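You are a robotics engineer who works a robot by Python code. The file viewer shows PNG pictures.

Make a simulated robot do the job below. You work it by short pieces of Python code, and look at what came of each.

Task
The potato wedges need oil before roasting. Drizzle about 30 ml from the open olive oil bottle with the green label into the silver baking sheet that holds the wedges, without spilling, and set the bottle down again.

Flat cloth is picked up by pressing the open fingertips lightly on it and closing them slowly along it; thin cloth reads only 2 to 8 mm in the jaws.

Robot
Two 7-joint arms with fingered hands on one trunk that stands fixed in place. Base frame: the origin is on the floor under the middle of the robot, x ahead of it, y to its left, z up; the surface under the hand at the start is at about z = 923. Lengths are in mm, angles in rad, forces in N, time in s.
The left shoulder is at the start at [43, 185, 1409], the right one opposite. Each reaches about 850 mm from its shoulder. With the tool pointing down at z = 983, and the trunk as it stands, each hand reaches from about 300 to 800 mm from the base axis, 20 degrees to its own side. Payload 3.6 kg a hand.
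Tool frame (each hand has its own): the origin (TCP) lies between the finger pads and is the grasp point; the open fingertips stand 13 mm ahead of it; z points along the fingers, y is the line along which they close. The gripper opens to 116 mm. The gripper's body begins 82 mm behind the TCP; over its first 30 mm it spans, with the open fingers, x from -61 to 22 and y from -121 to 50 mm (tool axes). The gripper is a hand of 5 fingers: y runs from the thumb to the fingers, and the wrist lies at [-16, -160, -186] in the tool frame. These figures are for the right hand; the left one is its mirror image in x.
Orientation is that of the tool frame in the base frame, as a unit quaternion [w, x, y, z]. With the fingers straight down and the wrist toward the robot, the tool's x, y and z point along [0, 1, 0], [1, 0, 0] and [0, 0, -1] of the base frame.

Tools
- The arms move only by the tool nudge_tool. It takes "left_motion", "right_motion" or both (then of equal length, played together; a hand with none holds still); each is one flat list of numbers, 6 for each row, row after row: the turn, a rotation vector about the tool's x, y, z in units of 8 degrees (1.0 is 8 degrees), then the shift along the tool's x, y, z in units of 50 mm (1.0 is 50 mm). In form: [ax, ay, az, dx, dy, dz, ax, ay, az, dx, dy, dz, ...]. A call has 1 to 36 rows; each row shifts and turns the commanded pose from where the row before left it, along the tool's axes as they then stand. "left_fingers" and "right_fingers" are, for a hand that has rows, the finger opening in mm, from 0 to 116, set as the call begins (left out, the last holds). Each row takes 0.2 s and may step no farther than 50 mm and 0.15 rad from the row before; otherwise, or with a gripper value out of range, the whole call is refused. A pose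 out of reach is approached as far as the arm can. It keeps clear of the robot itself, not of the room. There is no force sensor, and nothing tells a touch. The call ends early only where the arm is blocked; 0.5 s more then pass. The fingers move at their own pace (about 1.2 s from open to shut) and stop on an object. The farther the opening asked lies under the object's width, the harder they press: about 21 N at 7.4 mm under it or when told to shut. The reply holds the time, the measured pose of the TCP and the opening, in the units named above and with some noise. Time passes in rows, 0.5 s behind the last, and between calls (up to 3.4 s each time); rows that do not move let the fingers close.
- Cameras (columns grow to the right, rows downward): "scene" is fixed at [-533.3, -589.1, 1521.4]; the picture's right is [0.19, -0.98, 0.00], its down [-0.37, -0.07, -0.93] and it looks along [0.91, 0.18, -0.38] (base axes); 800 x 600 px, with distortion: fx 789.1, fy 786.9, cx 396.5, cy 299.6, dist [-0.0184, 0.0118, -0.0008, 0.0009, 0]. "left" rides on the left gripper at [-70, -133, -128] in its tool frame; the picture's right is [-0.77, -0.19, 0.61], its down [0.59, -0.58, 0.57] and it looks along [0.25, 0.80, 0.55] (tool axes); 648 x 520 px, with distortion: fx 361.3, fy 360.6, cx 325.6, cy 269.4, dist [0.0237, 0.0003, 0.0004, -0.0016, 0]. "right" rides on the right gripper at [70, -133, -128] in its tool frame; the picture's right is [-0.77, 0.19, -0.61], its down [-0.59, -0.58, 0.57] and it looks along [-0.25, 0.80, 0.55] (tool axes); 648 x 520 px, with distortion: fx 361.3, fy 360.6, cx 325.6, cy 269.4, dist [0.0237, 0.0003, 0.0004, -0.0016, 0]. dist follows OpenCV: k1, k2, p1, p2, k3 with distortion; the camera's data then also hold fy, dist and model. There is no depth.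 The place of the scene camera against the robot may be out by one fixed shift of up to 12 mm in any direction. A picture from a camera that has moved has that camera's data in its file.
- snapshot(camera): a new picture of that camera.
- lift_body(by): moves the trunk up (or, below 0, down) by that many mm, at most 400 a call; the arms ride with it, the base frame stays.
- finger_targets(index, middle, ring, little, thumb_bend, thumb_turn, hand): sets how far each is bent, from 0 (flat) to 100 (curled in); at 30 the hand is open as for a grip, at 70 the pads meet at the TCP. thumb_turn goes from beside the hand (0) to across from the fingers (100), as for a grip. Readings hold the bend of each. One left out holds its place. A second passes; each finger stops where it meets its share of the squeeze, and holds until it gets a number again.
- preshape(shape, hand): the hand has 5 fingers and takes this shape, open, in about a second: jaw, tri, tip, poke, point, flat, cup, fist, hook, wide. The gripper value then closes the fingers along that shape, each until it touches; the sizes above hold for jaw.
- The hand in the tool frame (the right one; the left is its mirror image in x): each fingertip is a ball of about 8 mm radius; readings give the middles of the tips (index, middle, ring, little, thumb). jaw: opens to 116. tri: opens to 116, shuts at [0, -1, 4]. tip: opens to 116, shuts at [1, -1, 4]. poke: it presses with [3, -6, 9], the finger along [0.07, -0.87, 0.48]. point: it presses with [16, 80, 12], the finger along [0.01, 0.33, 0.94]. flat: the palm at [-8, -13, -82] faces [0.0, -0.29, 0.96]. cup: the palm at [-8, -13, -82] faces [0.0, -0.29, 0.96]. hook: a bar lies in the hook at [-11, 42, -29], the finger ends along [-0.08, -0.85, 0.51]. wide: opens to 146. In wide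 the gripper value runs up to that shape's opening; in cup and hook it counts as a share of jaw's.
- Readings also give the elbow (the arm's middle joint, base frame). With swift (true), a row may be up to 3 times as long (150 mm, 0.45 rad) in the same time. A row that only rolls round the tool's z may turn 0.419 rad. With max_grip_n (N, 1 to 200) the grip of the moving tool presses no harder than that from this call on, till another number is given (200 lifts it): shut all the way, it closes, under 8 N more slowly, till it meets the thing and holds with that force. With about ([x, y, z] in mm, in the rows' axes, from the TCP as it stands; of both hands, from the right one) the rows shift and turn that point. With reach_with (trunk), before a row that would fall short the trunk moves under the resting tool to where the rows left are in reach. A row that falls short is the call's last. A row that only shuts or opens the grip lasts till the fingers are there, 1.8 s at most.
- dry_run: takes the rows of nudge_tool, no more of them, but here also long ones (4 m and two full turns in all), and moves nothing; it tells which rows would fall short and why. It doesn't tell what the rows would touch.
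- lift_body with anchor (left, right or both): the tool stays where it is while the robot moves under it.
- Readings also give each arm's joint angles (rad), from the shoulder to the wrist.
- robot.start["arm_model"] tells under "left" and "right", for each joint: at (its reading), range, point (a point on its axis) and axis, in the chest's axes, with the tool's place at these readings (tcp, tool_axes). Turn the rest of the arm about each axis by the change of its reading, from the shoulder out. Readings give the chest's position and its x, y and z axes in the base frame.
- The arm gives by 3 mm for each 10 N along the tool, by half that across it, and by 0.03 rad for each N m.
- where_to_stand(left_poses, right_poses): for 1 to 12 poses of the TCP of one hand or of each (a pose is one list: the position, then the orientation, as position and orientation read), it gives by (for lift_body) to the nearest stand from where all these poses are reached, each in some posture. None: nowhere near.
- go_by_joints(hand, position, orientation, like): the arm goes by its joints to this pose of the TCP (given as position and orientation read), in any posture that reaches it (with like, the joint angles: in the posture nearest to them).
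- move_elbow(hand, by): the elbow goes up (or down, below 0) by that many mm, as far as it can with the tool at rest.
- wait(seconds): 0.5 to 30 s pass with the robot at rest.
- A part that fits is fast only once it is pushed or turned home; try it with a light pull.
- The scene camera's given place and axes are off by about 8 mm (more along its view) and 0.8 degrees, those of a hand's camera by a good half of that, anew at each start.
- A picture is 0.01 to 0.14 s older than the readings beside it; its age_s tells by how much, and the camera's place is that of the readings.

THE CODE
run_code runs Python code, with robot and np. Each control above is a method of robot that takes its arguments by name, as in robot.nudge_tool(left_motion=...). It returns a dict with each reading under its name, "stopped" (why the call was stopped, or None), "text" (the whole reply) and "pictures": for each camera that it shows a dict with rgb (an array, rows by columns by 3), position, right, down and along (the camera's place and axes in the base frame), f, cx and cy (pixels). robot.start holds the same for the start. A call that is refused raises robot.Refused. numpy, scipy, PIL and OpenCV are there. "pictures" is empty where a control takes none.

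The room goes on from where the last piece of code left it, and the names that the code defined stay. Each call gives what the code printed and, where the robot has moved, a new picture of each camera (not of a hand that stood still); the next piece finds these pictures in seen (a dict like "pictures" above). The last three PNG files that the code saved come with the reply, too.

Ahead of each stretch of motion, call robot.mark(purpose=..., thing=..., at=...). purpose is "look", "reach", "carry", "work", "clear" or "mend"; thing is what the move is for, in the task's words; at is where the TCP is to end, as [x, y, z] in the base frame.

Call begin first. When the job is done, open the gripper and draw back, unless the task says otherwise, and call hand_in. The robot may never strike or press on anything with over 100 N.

Request:
begin()

```text
The code runs in /workdir/runs/start0.
time_s: 0.0
left_position: [595.7, -45.6, 1264.2]
left_orientation: [0.0, 0.707, 0.707, 0.0]
left_opening: 116.1
left_shape: jaw
left_bend: [30.0, 30.0, 30.0, 30.0, 30.0, 98.0]
left_fingertips: [[-8.8, 65.6, 5.5], [9.9, 66.2, 5.3], [27.7, 65.9, 0.0], [43.8, 66.0, -20.0], [-0.4, -67.0, 4.4]]
left_joint angles: [1.881, 0.649, -1.628, 1.651, 1.058, -1.189, 1.59]
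left_elbow: [332.7, 231.7, 1517.9]
right_position: [399.8, -444.8, 1264.2]
right_orientation: [0.001, 0.707, 0.707, -0.001]
right_opening: 115.7
right_shape: jaw
right_bend: [30.0, 30.0, 30.0, 30.0, 30.0, 98.0]
right_fingertips: [[9.1, 65.6, 4.8], [-10.1, 65.4, 4.8], [-28.5, 65.8, 0.7], [-44.4, 65.5, -20.3], [-0.5, -66.8, 3.7]]
right_joint angles: [0.098, 2.559, -0.763, 2.098, 0.963, 0.211, 1.302]
right_elbow: [27.5, -379.9, 1635.5]
trunk travel left (down, up): [-576.0, 186.0]
chest position: [3.6, 0.2, 1384.1]
chest axes: [[0.9999, 0.0002, -0.0112], [-0.0002, 1.0, 0.0003], [0.0112, -0.0003, 0.9999]]
at 0 s; pictures: scene, right, left
```

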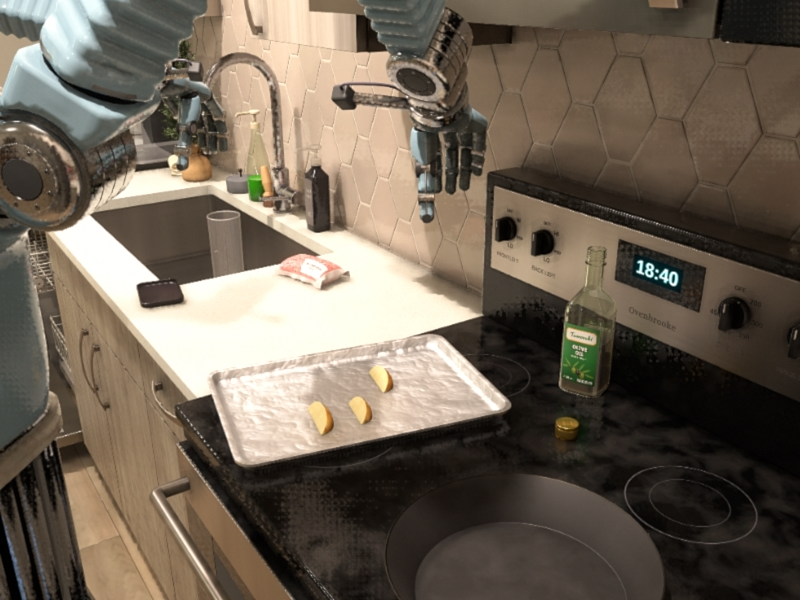

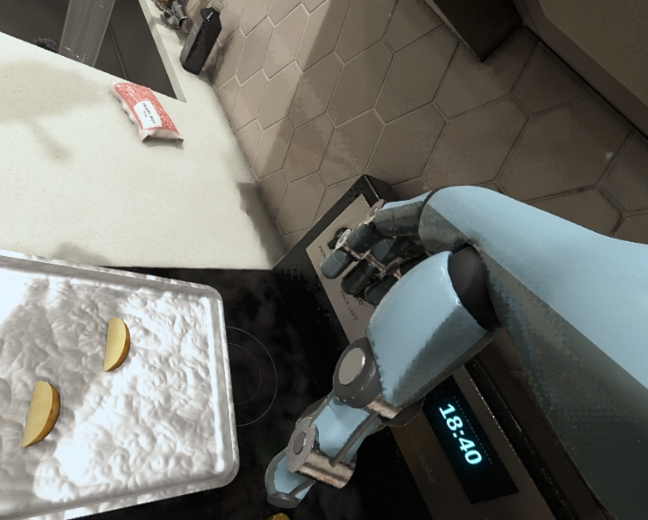

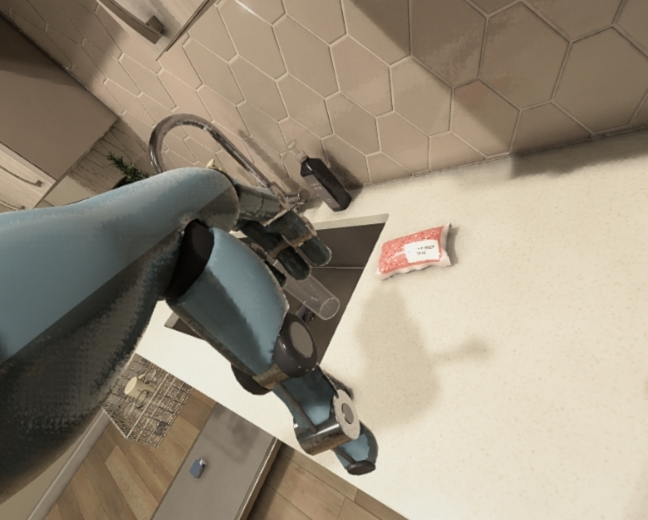

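```python
import numpy as np, cv2, json
from PIL import Image
s=robot.start
print(s.keys())
for k,v in s['pictures'].items():
    print(k,{a:(b if a!='rgb' else b.shape) for a,b in v.items()})
print(json.dumps(s['arm_model'],default=str))
print(s['text'])
im=Image.fromarray(s['pictures']['scene']['rgb'])
im.crop((500,220,680,460)).resize((900,1200),Image.LANCZOS).save('a.png')
im.resize((1600,1200),Image.LANCZOS).save('b.png')
```

```text
dict_keys(['stopped', 'text', 'time_s', 'left_position', 'left_orientation', 'left_opening', 'left_shape', 'left_bend', 'left_fingertips', 'left_joint angles', 'left_elbow', 'right_position', 'right_orientation', 'right_opening', 'right_shape', 'right_bend', 'right_fingertips', 'right_joint angles', 'right_elbow', 'trunk travel left (down, up)', 'chest position', 'chest axes', 'pictures', 'arm_model'])
scene {'position': array([-533.3, -589.1, 1521.4]), 'right': array([ 0.1929, -0.9812,  0.    ]), 'down': array([-0.3691, -0.0726, -0.9266]), 'along': array([ 0.9092,  0.1787, -0.3761]), 'f': 789.1, 'cx': 396.5, 'cy': 299.6, 'fy': 786.9, 'dist': array([-0.0184,  0.0118, -0.0008,  0.0009,  0.    ]), 'model': 'radial', 'age_s': 0.025, 'rgb': (600, 800, 3)}
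right {'position': array([ 269. , -377.1, 1390.7]), 'right': array([ 0.188 , -0.7693,  0.6106]), 'down': array([-0.5761, -0.5899, -0.5658]), 'along': array([ 0.7955, -0.2455, -0.5541]), 'f': 361.3, 'cx': 325.6, 'cy': 269.4, 'fy': 360.6, 'dist': array([ 0.0237,  0.0003,  0.0004, -0.0016,  0.    ]), 'model': 'radial', 'age_s': 0.018, 'rgb': (520, 648, 3)}
left {'position': array([ 462.9, -115.8, 1390.6]), 'right': array([-0.1855, -0.7691, -0.6117]), 'down': array([-0.5788,  0.5886, -0.5645]), 'along': array([ 0.7941,  0.2492, -0.5543]), 'f': 361.3, 'cx': 325.6, 'cy': 269.4, 'fy': 360.6, 'dist': array([ 0.0237,  0.0003,  0.0004, -0.0016,  0.    ]), 'model': 'radial', 'age_s': 0.044, 'rgb': (520, 648, 3)}
{"left": {"at": [1.88112, 0.64856, -1.62787, 1.65143, 1.05784, -1.18927, 1.58982], "range": [[-1.15192, 2.96706], [-0.40143, 2.56563], [-2.56563, 2.56563], [0.03491, 2.51327], [-2.86234, 2.86234], [-2.00713, 2.00713], [-3.00197, 3.00197]], "point": [[19.7, 125.0, 0.0], [38.8, 185.3, 25.1], [122.6, 207.9, 60.2], [328.0, 234.1, 135.5], [379.6, 153.5, 122.0], [432.2, -28.2, 71.3], [473.5, -28.2, 35.0]], "axis": [[0.0001, -0.9554, -0.2952], [-0.3057, -0.2811, 0.9097], [-0.8949, -0.2416, -0.3753], [0.2866, 0.3336, -0.8981], [-0.2689, 0.9277, 0.2588], [-0.6606, 0.0179, -0.7506], [-0.7507, -0.0005, 0.6607]], "slides": [false, false, false, false, false, false, false], "tcp": [594.5, -44.3, -113.2], "tool_axes": [[-0.0011, 1.0, -0.0004], [0.9999, 0.0011, 0.0113], [0.0113, -0.0004, -0.9999]]}, "right": {"at": [0.09721, 2.55813, -0.76253, 2.09841, 0.96325, 0.21066, 1.30202], "range": [[-1.15192, 2.96706], [-0.40143, 2.56563], [-2.56563, 2.56563], [0.03491, 2.51327], [-2.86234, 2.86234], [-2.00713, 2.00713], [-3.00197, 3.00197]], "point": [[19.7, -124.1, 0.1], [21.6, -192.1, 0.2], [15.8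, -243.8, 78.1], [24.8, -380.4, 250.7], [98.9, -421.1, 203.8], [235.5, -460.6, 69.2], [276.8, -460.6, 32.8]], "axis": [[-0.0001, -0.9552, 0.2958], [-0.9953, -0.0287, -0.093], [-0.0618, -0.5515, 0.8319], [0.6331, 0.6226, 0.4598], [0.6977, -0.2019, -0.6873], [0.6366, -0.2653, 0.7241], [0.751, -0.0003, -0.6603]], "slides": [false, false, false, false, false, false, false], "tcp": [397.8, -444.5, -115.3], "tool_axes": [[0.0, 1.0, -0.0004], [0.9999, 0.0, 0.0118], [0.0118, -0.0004, -0.9999]]}}
time_s: 0.0
left_position: [595.7, -45.6, 1264.2]
left_orientation: [0.0, 0.707, 0.707, 0.0]
left_opening: 116.1
left_shape: jaw
left_bend: [30.0, 30.0, 30.0, 30.0, 30.0, 98.0]
left_fingertips: [[-8.8, 65.6, 5.5], [9.9, 66.2, 5.3], [27.7, 65.9, 0.0], [43.8, 66.0, -20.0], [-0.4, -67.0, 4.4]]
left_joint angles: [1.881, 0.649, -1.628, 1.651, 1.058, -1.189, 1.59]
left_elbow: [332.7, 231.7, 1517.9]
right_position: [399.8, -444.8, 1264.2]
right_orientation: [0.001, 0.707, 0.707, -0.001]
right_opening: 115.7
right_shape: jaw
right_bend: [30.0, 30.0, 30.0, 30.0, 30.0, 98.0]
right_fingertips: [[9.1, 65.6, 4.8], [-10.1, 65.4, 4.8], [-28.5, 65.8, 0.7], [-44.4, 65.5, -20.3], [-0.5, -66.8, 3.7]]
right_joint angles: [0.098, 2.559, -0.763, 2.098, 0.963, 0.211, 1.302]
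right_elbow: [27.5, -379.9, 1635.5]
trunk travel left (down, up): [-576.0, 186.0]
chest position: [3.6, 0.2, 1384.1]
chest axes: [[0.9999, 0.0002, -0.0112], [-0.0002, 1.0, 0.0003], [0.0112, -0.0003, 0.9999]]
at 0 s; pictures: a.png, b.png
```

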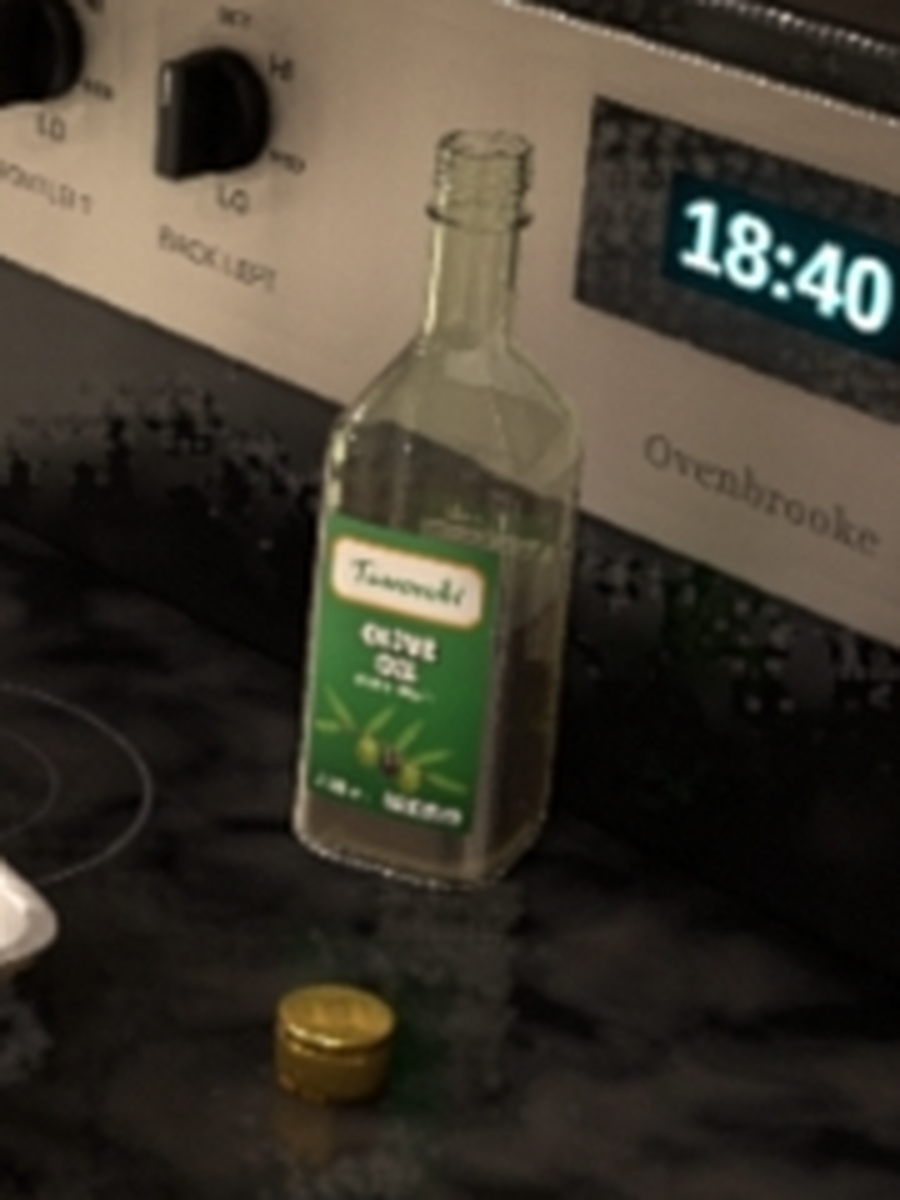

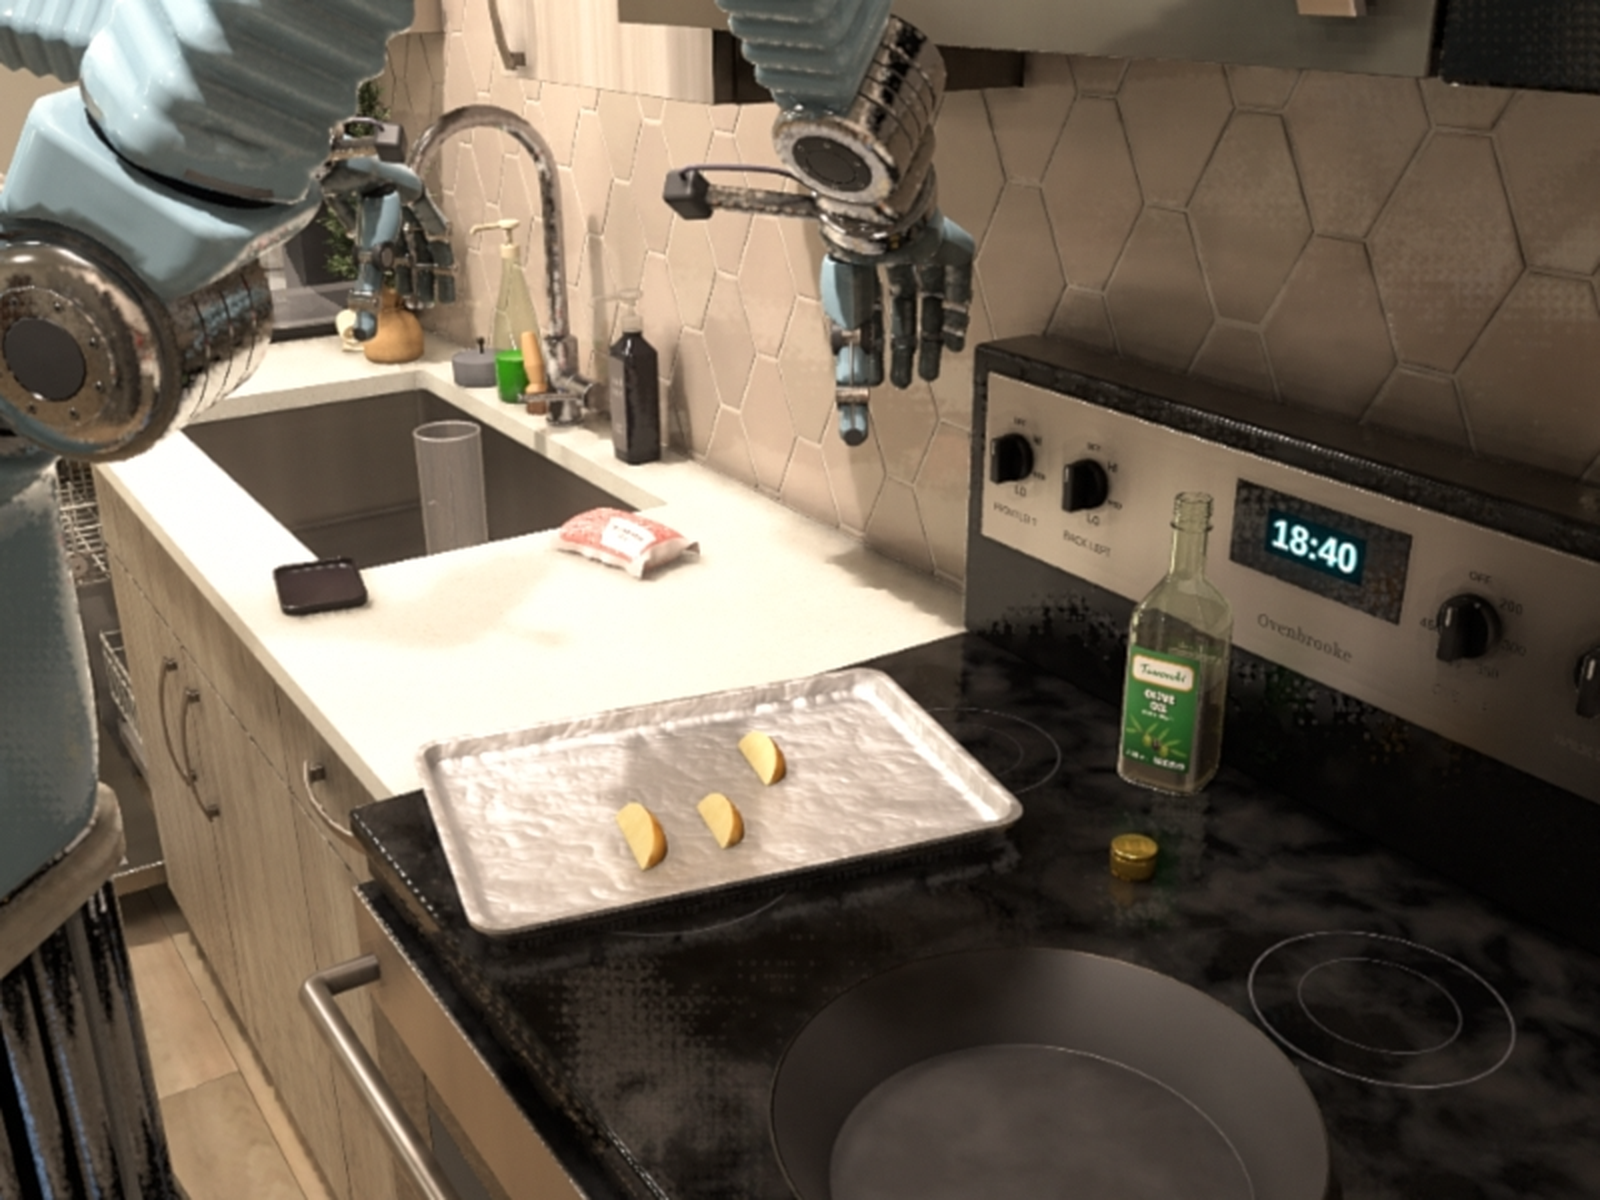

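```python
from scipy.spatial.transform import Rotation as Rot
def Kof(c): return np.array([[c['f'],0,c['cx']],[0,c['fy'],c['cy']],[0,0,1.]])
def Rc(c): return np.array([c['right'],c['down'],c['along']])
def ray(c,u,v):
    p=cv2.undistortPoints(np.array([[[u,v]]],float),Kof(c),np.array(c['dist'],float))[0,0]
    d=Rc(c).T@np.array([p[0],p[1],1.]); return np.array(c['position'],float),d/np.linalg.norm(d)
def onz(c,u,v,z):
    o,d=ray(c,u,v); return o+d*(z-o[2])/d[2]
def proj(c,P):
    P=np.atleast_2d(np.array(P,float)); X=(P-c['position'])@Rc(c).T
    return cv2.projectPoints(X,np.zeros(3),np.zeros(3),Kof(c),np.array(c['dist'],float))[0][:,0]
def tri(*obs):
    A=np.zeros((3,3));b=np.zeros(3);rs=[]
    for c,u,v in obs:
        o,d=ray(c,u,v);M=np.eye(3)-np.outer(d,d);A+=M;b+=M@o;rs.append((o,M))
    p=np.linalg.solve(A,b); return p,[round(float(np.linalg.norm(M@(p-o))),1) for o,M in rs]
def crop(c,box,k,name,gamma=1):
    a=c['rgb'].astype(float)/255
    im=Image.fromarray((a**gamma*255).astype(np.uint8)).crop(box)
    im.resize((im.width*k,im.height*k),Image.BICUBIC).save(name)
np.set_printoptions(precision=1,suppress=True,linewidth=160)
S0,R0,L0=[s['pictures'][k] for k in('scene','right','left')]
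print('wedge',tri((S0,381,378),(R0,117,344)),tri((S0,360,409),(R0,41,413)))
print('tray corners',tri((S0,437,335),(R0,217,290)),tri((S0,510,405),(R0,235,479)))
print('panel corner',tri((S0,489,172),(R0,365,175)),tri((S0,483,315),(R0,272,269)))
print('cap',tri((S0,567,424),(R0,278,519)))
for n,uv in dict(bottle_fl=(559.5,389),bottle_fr=(596,398),bottle_br=(609,388),cap=(567,436),stove_fl=(176,407),stove_bl=(483,315)).items():
    print(n,onz(S0,*uv,923),onz(S0,*uv,930))
for n,uv in dict(a=(209,374),b=(437,335),c=(510,405),d=(240,466)).items():
    print(n,onz(S0,*uv,948))
for n,uv in dict(a=(386,555),b=(520,474),c=(664,578)).items():
    print(n,onz(S0,*uv,970))
def Rq(q): return Rot.from_quat([q[1],q[2],q[3],q[0]]).as_matrix()
Rr=Rq(s['right_orientation']);
print(proj(S0,[np.array(s['right_position'])+Rr@np.array(t) for t in s['right_fingertips']]))
Rl=Rq(s['left_orientation']);
print(proj(S0,[np.array(s['left_position'])+Rl@np.array(t) for t in s['left_fingertips']]))
crop(R0,(0,150,648,520),2,'a.png',0.7)
crop(S0,(380,80,520,240),6,'b.png',0.8)
```

```text
wedge (array([ 515.2, -352.2,  954.6]), [6.5, 6.5]) (array([ 420.1, -342.1,  953.3]), [6.4, 6.4])
tray corners (array([ 669.3, -413.3,  960.6]), [9.6, 9.6]) (array([ 446.4, -550.3,  963.4]), [9.5, 9.5])
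panel corner (array([ 827.1, -481.6, 1203.2]), [9.0, 9.0]) (array([ 817.6, -478.5,  938.3]), [10.2, 10.2])
cap (array([ 439.4, -629.5,  944. ]), [10.9, 10.9])
bottle_fl [ 594.  -629.3  923. ] [ 580.8 -628.8  930. ]
bottle_fr [ 575.3 -684.8  923. ] [ 562.3 -683.6  930. ]
bottle_br [ 612.3 -706.1  923. ] [ 598.9 -704.7  930. ]
cap [ 455.  -640.5  923. ] [ 443.4 -639.9  930. ]
stove_fl [424.  -61.2 923. ] [412.8 -67.4 930. ]
stove_bl [ 867.8 -483.3  923. ] [ 851.5 -484.5  930. ]
a [490.5 -88.  948. ]
b [ 705.3 -417.4  948. ]
c [ 483.8 -557.3  948. ]
d [ 260.5 -230.1  948. ]
a [ 106.7 -452.2  970. ]
b [ 279.4 -580.7  970. ]
c [ 126.2 -730.4  970. ]
[[428.7 195.4]
 [443.2 196.1]
 [457.3 193.6]
 [470.  178.3]
 [419.  223.2]]
[[215.5 154.5]
 [204.9 153.9]
 [194.4 150.3]
 [184.  137.7]
 [174.1 171.7]]
at 0 s; pictures: a.png, b.png
```

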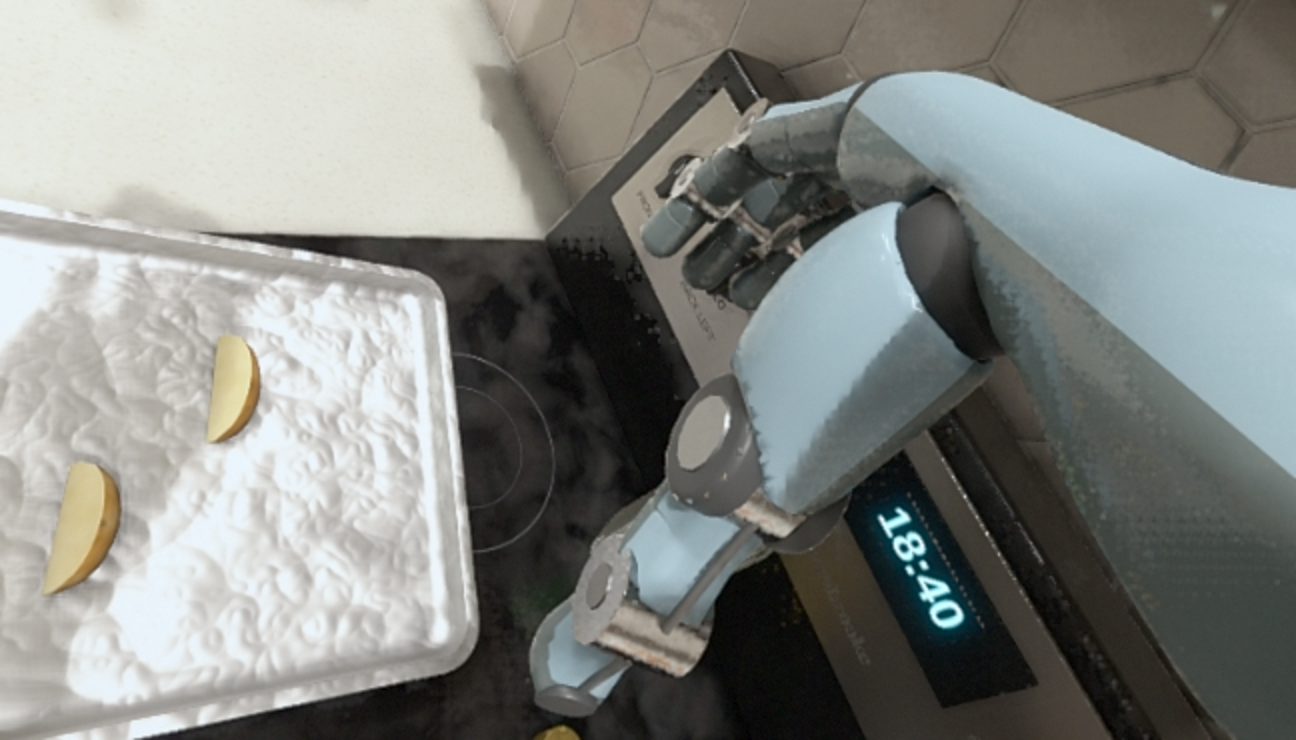

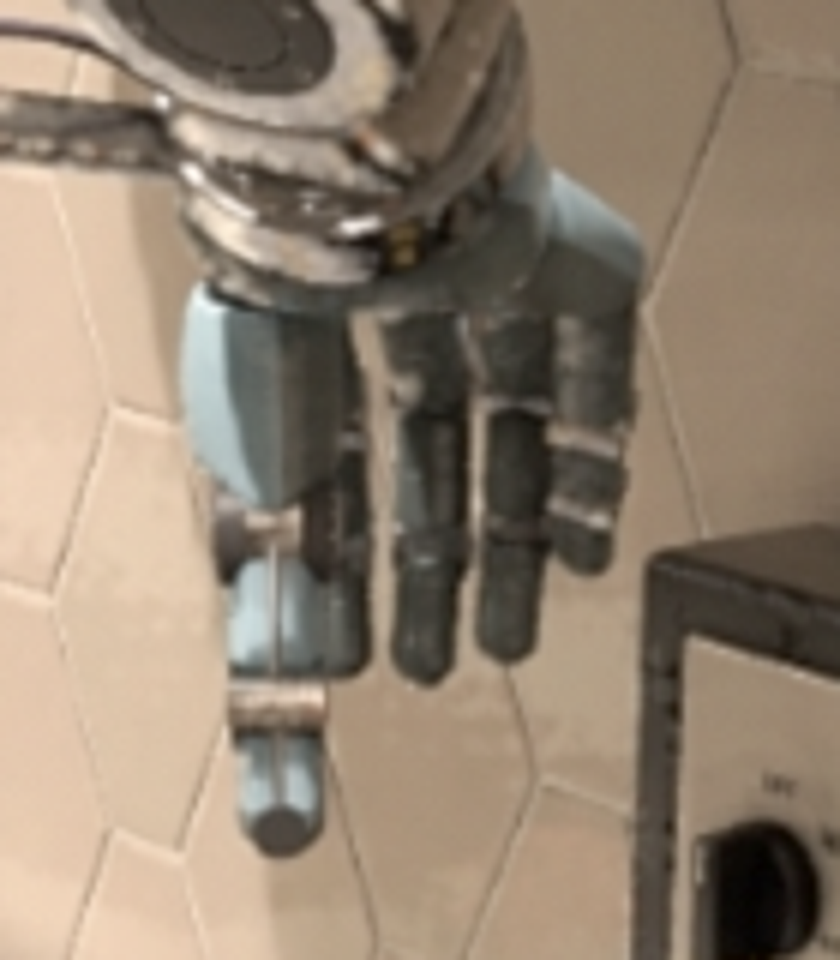

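```python
from PIL import ImageDraw
def gcrop(c,box,k,name,gamma=1,step=20,pts=None):
    a=c['rgb'].astype(float)/255
    im=Image.fromarray((a**gamma*255).astype(np.uint8)).crop(box)
    im=im.resize((im.width*k,im.height*k),Image.BICUBIC)
    d=ImageDraw.Draw(im)
    for x in range((box[0]//step+1)*step,box[2],step):
        X=(x-box[0]+.5)*k; d.line([X,0,X,8],fill=(255,255,0)); d.text((X+2,8),str(x),fill=(255,255,0))
    for y in range((box[1]//step+1)*step,box[3],step):
        Y=(y-box[1]+.5)*k; d.line([0,Y,8,Y],fill=(255,255,0)); d.text((10,Y-5),str(y),fill=(255,255,0))
    if pts is not None:
        for u,v in pts:
            X=(u-box[0]+.5)*k;Y=(v-box[1]+.5)*k; d.ellipse([X-2,Y-2,X+2,Y+2],fill=(255,0,0))
    im.save(name)
gcrop(S0,(120,40,380,320),5,'a.png',1.0)
gcrop(L0,(240,130,480,490),4,'b.png',1.0,pts=proj(L0,[np.array(s['left_position'])+Rl@np.array(t) for t in s['left_fingertips']]))
gcrop(R0,(0,0,420,520),3,'c.png',0.8,pts=proj(R0,[np.array(s['right_position'])+Rr@np.array(t) for t in s['right_fingertips']]))
```

```text
at 0 s; pictures: a.png, b.png, c.png
```

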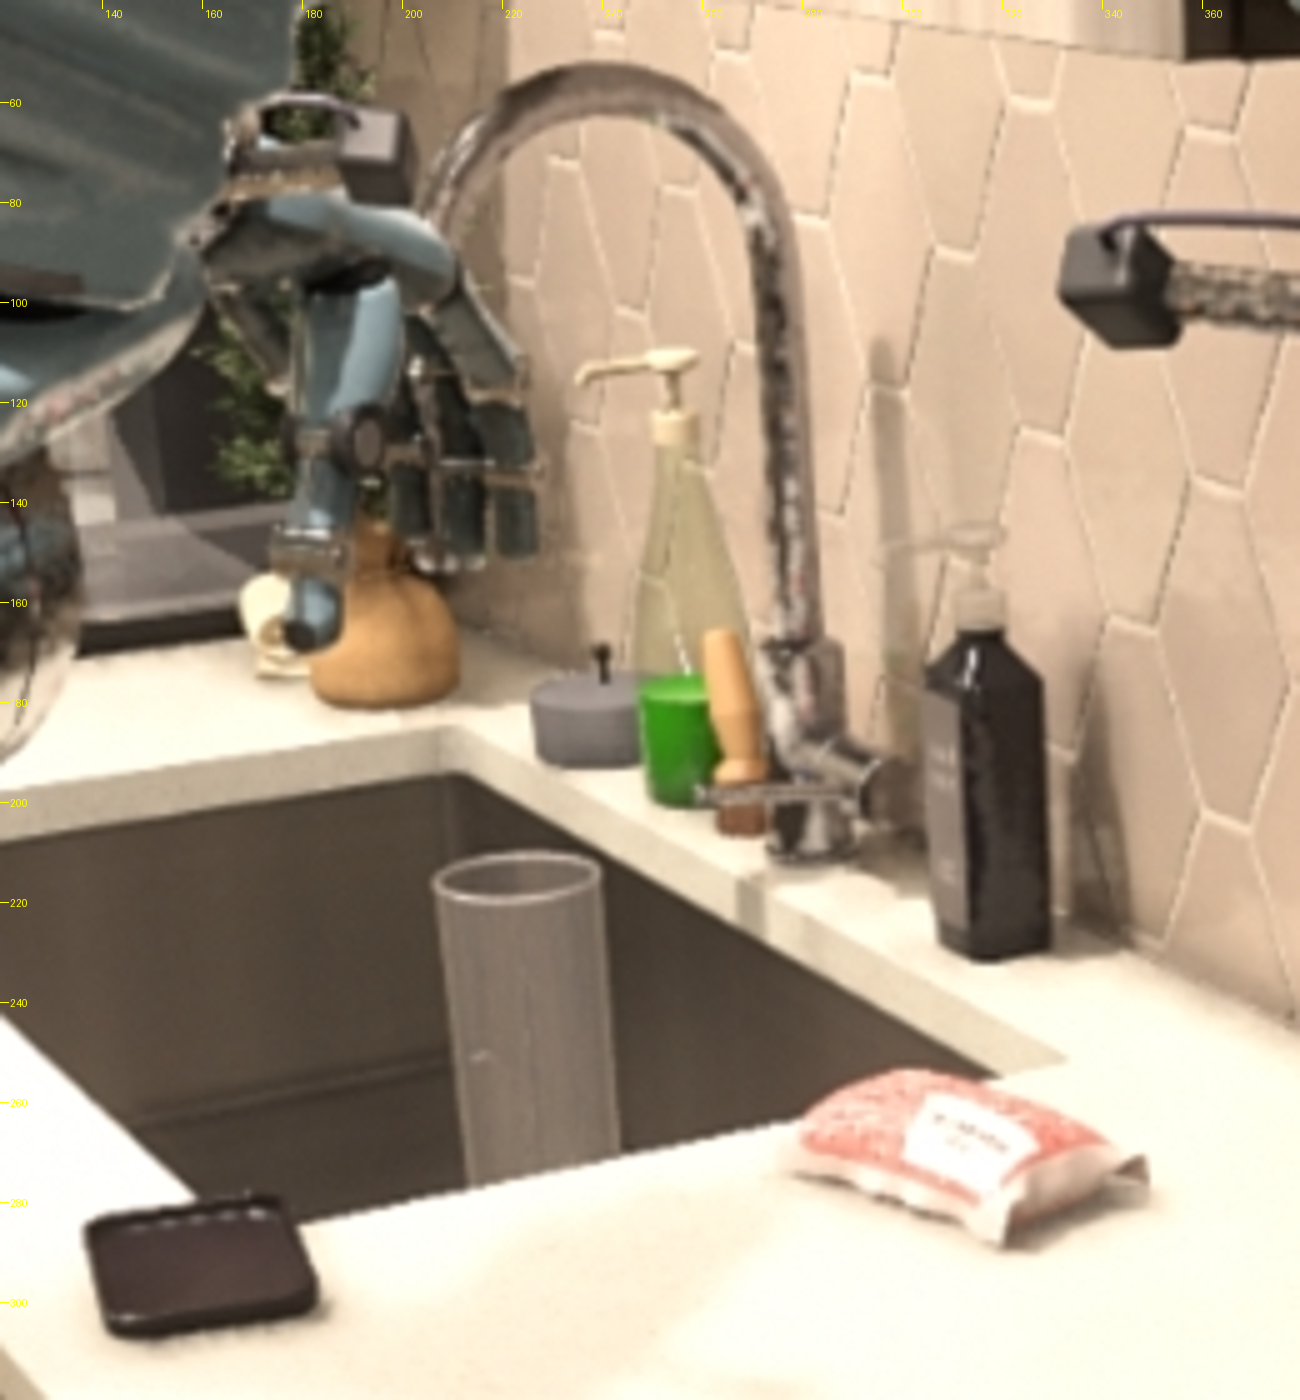

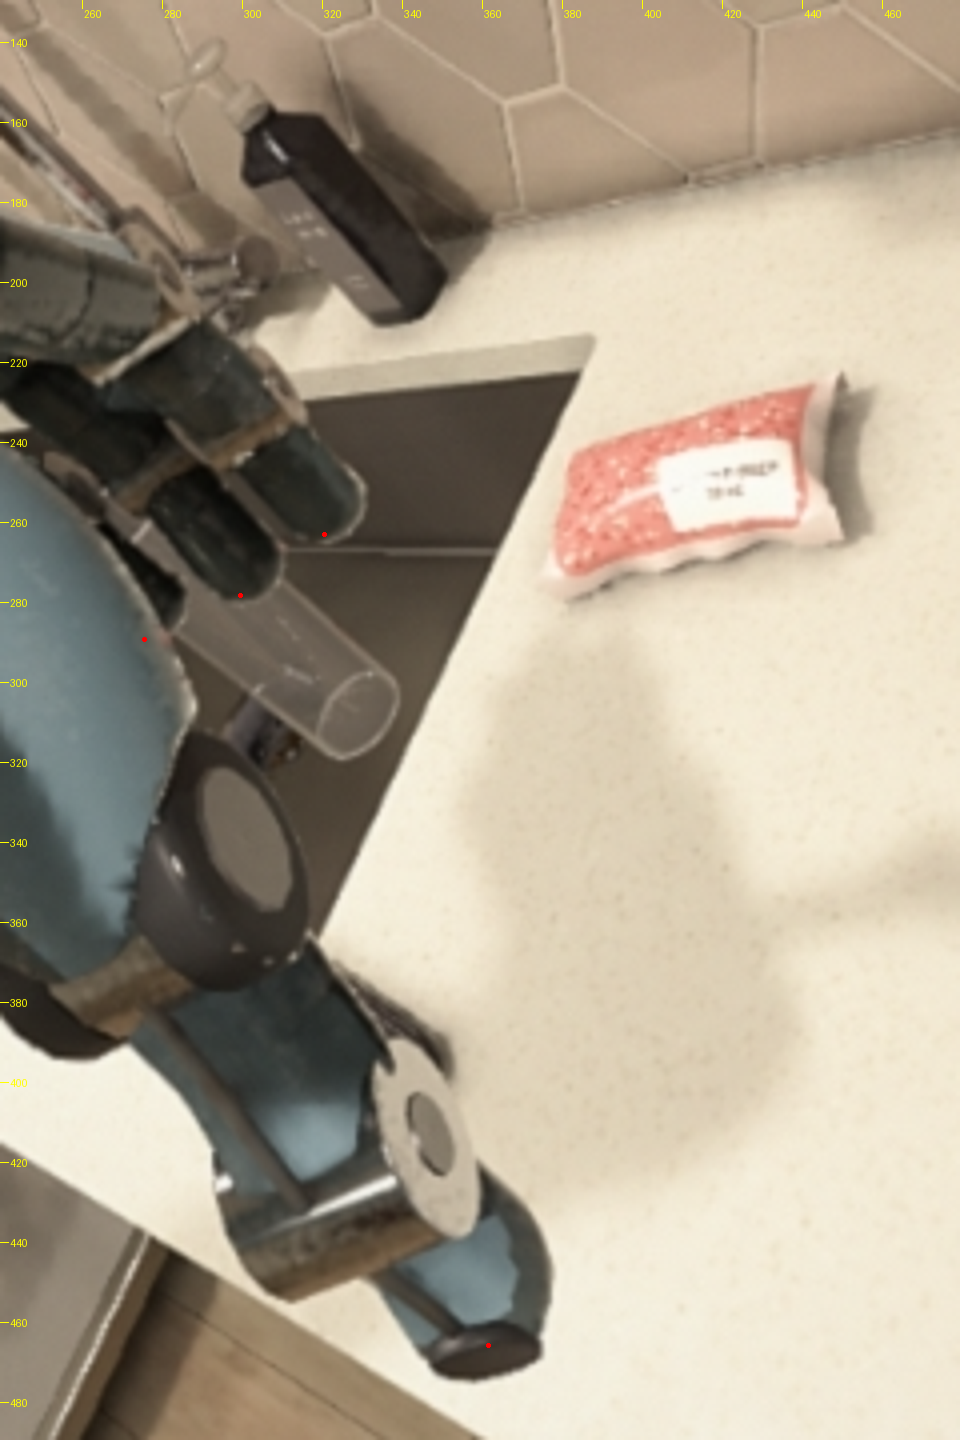

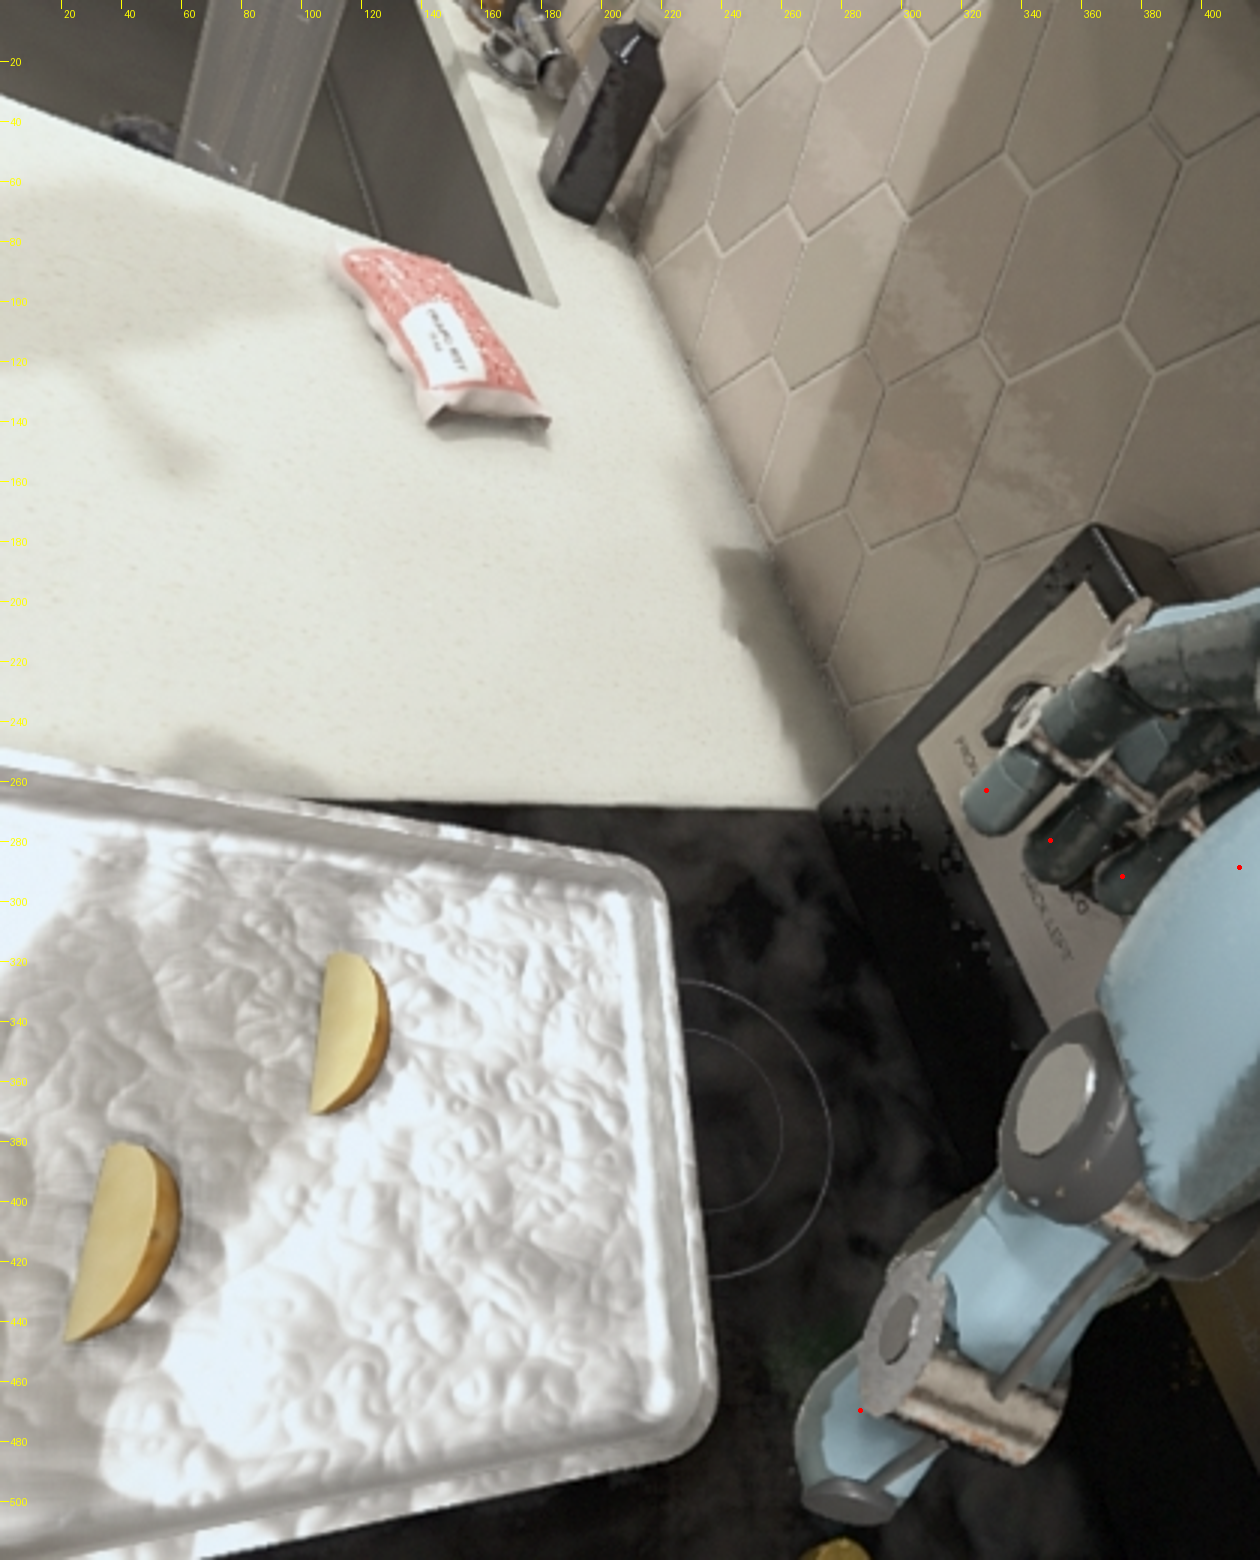

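```python
gcrop(S0,(280,300,540,460),6,'d.png',1.0)
gcrop(S0,(470,160,730,460),5,'e.png',0.6)
gcrop(R0,(260,160,540,520),4,'f.png',0.6)
```

```text
at 0 s; pictures: d.png, e.png, f.png
```

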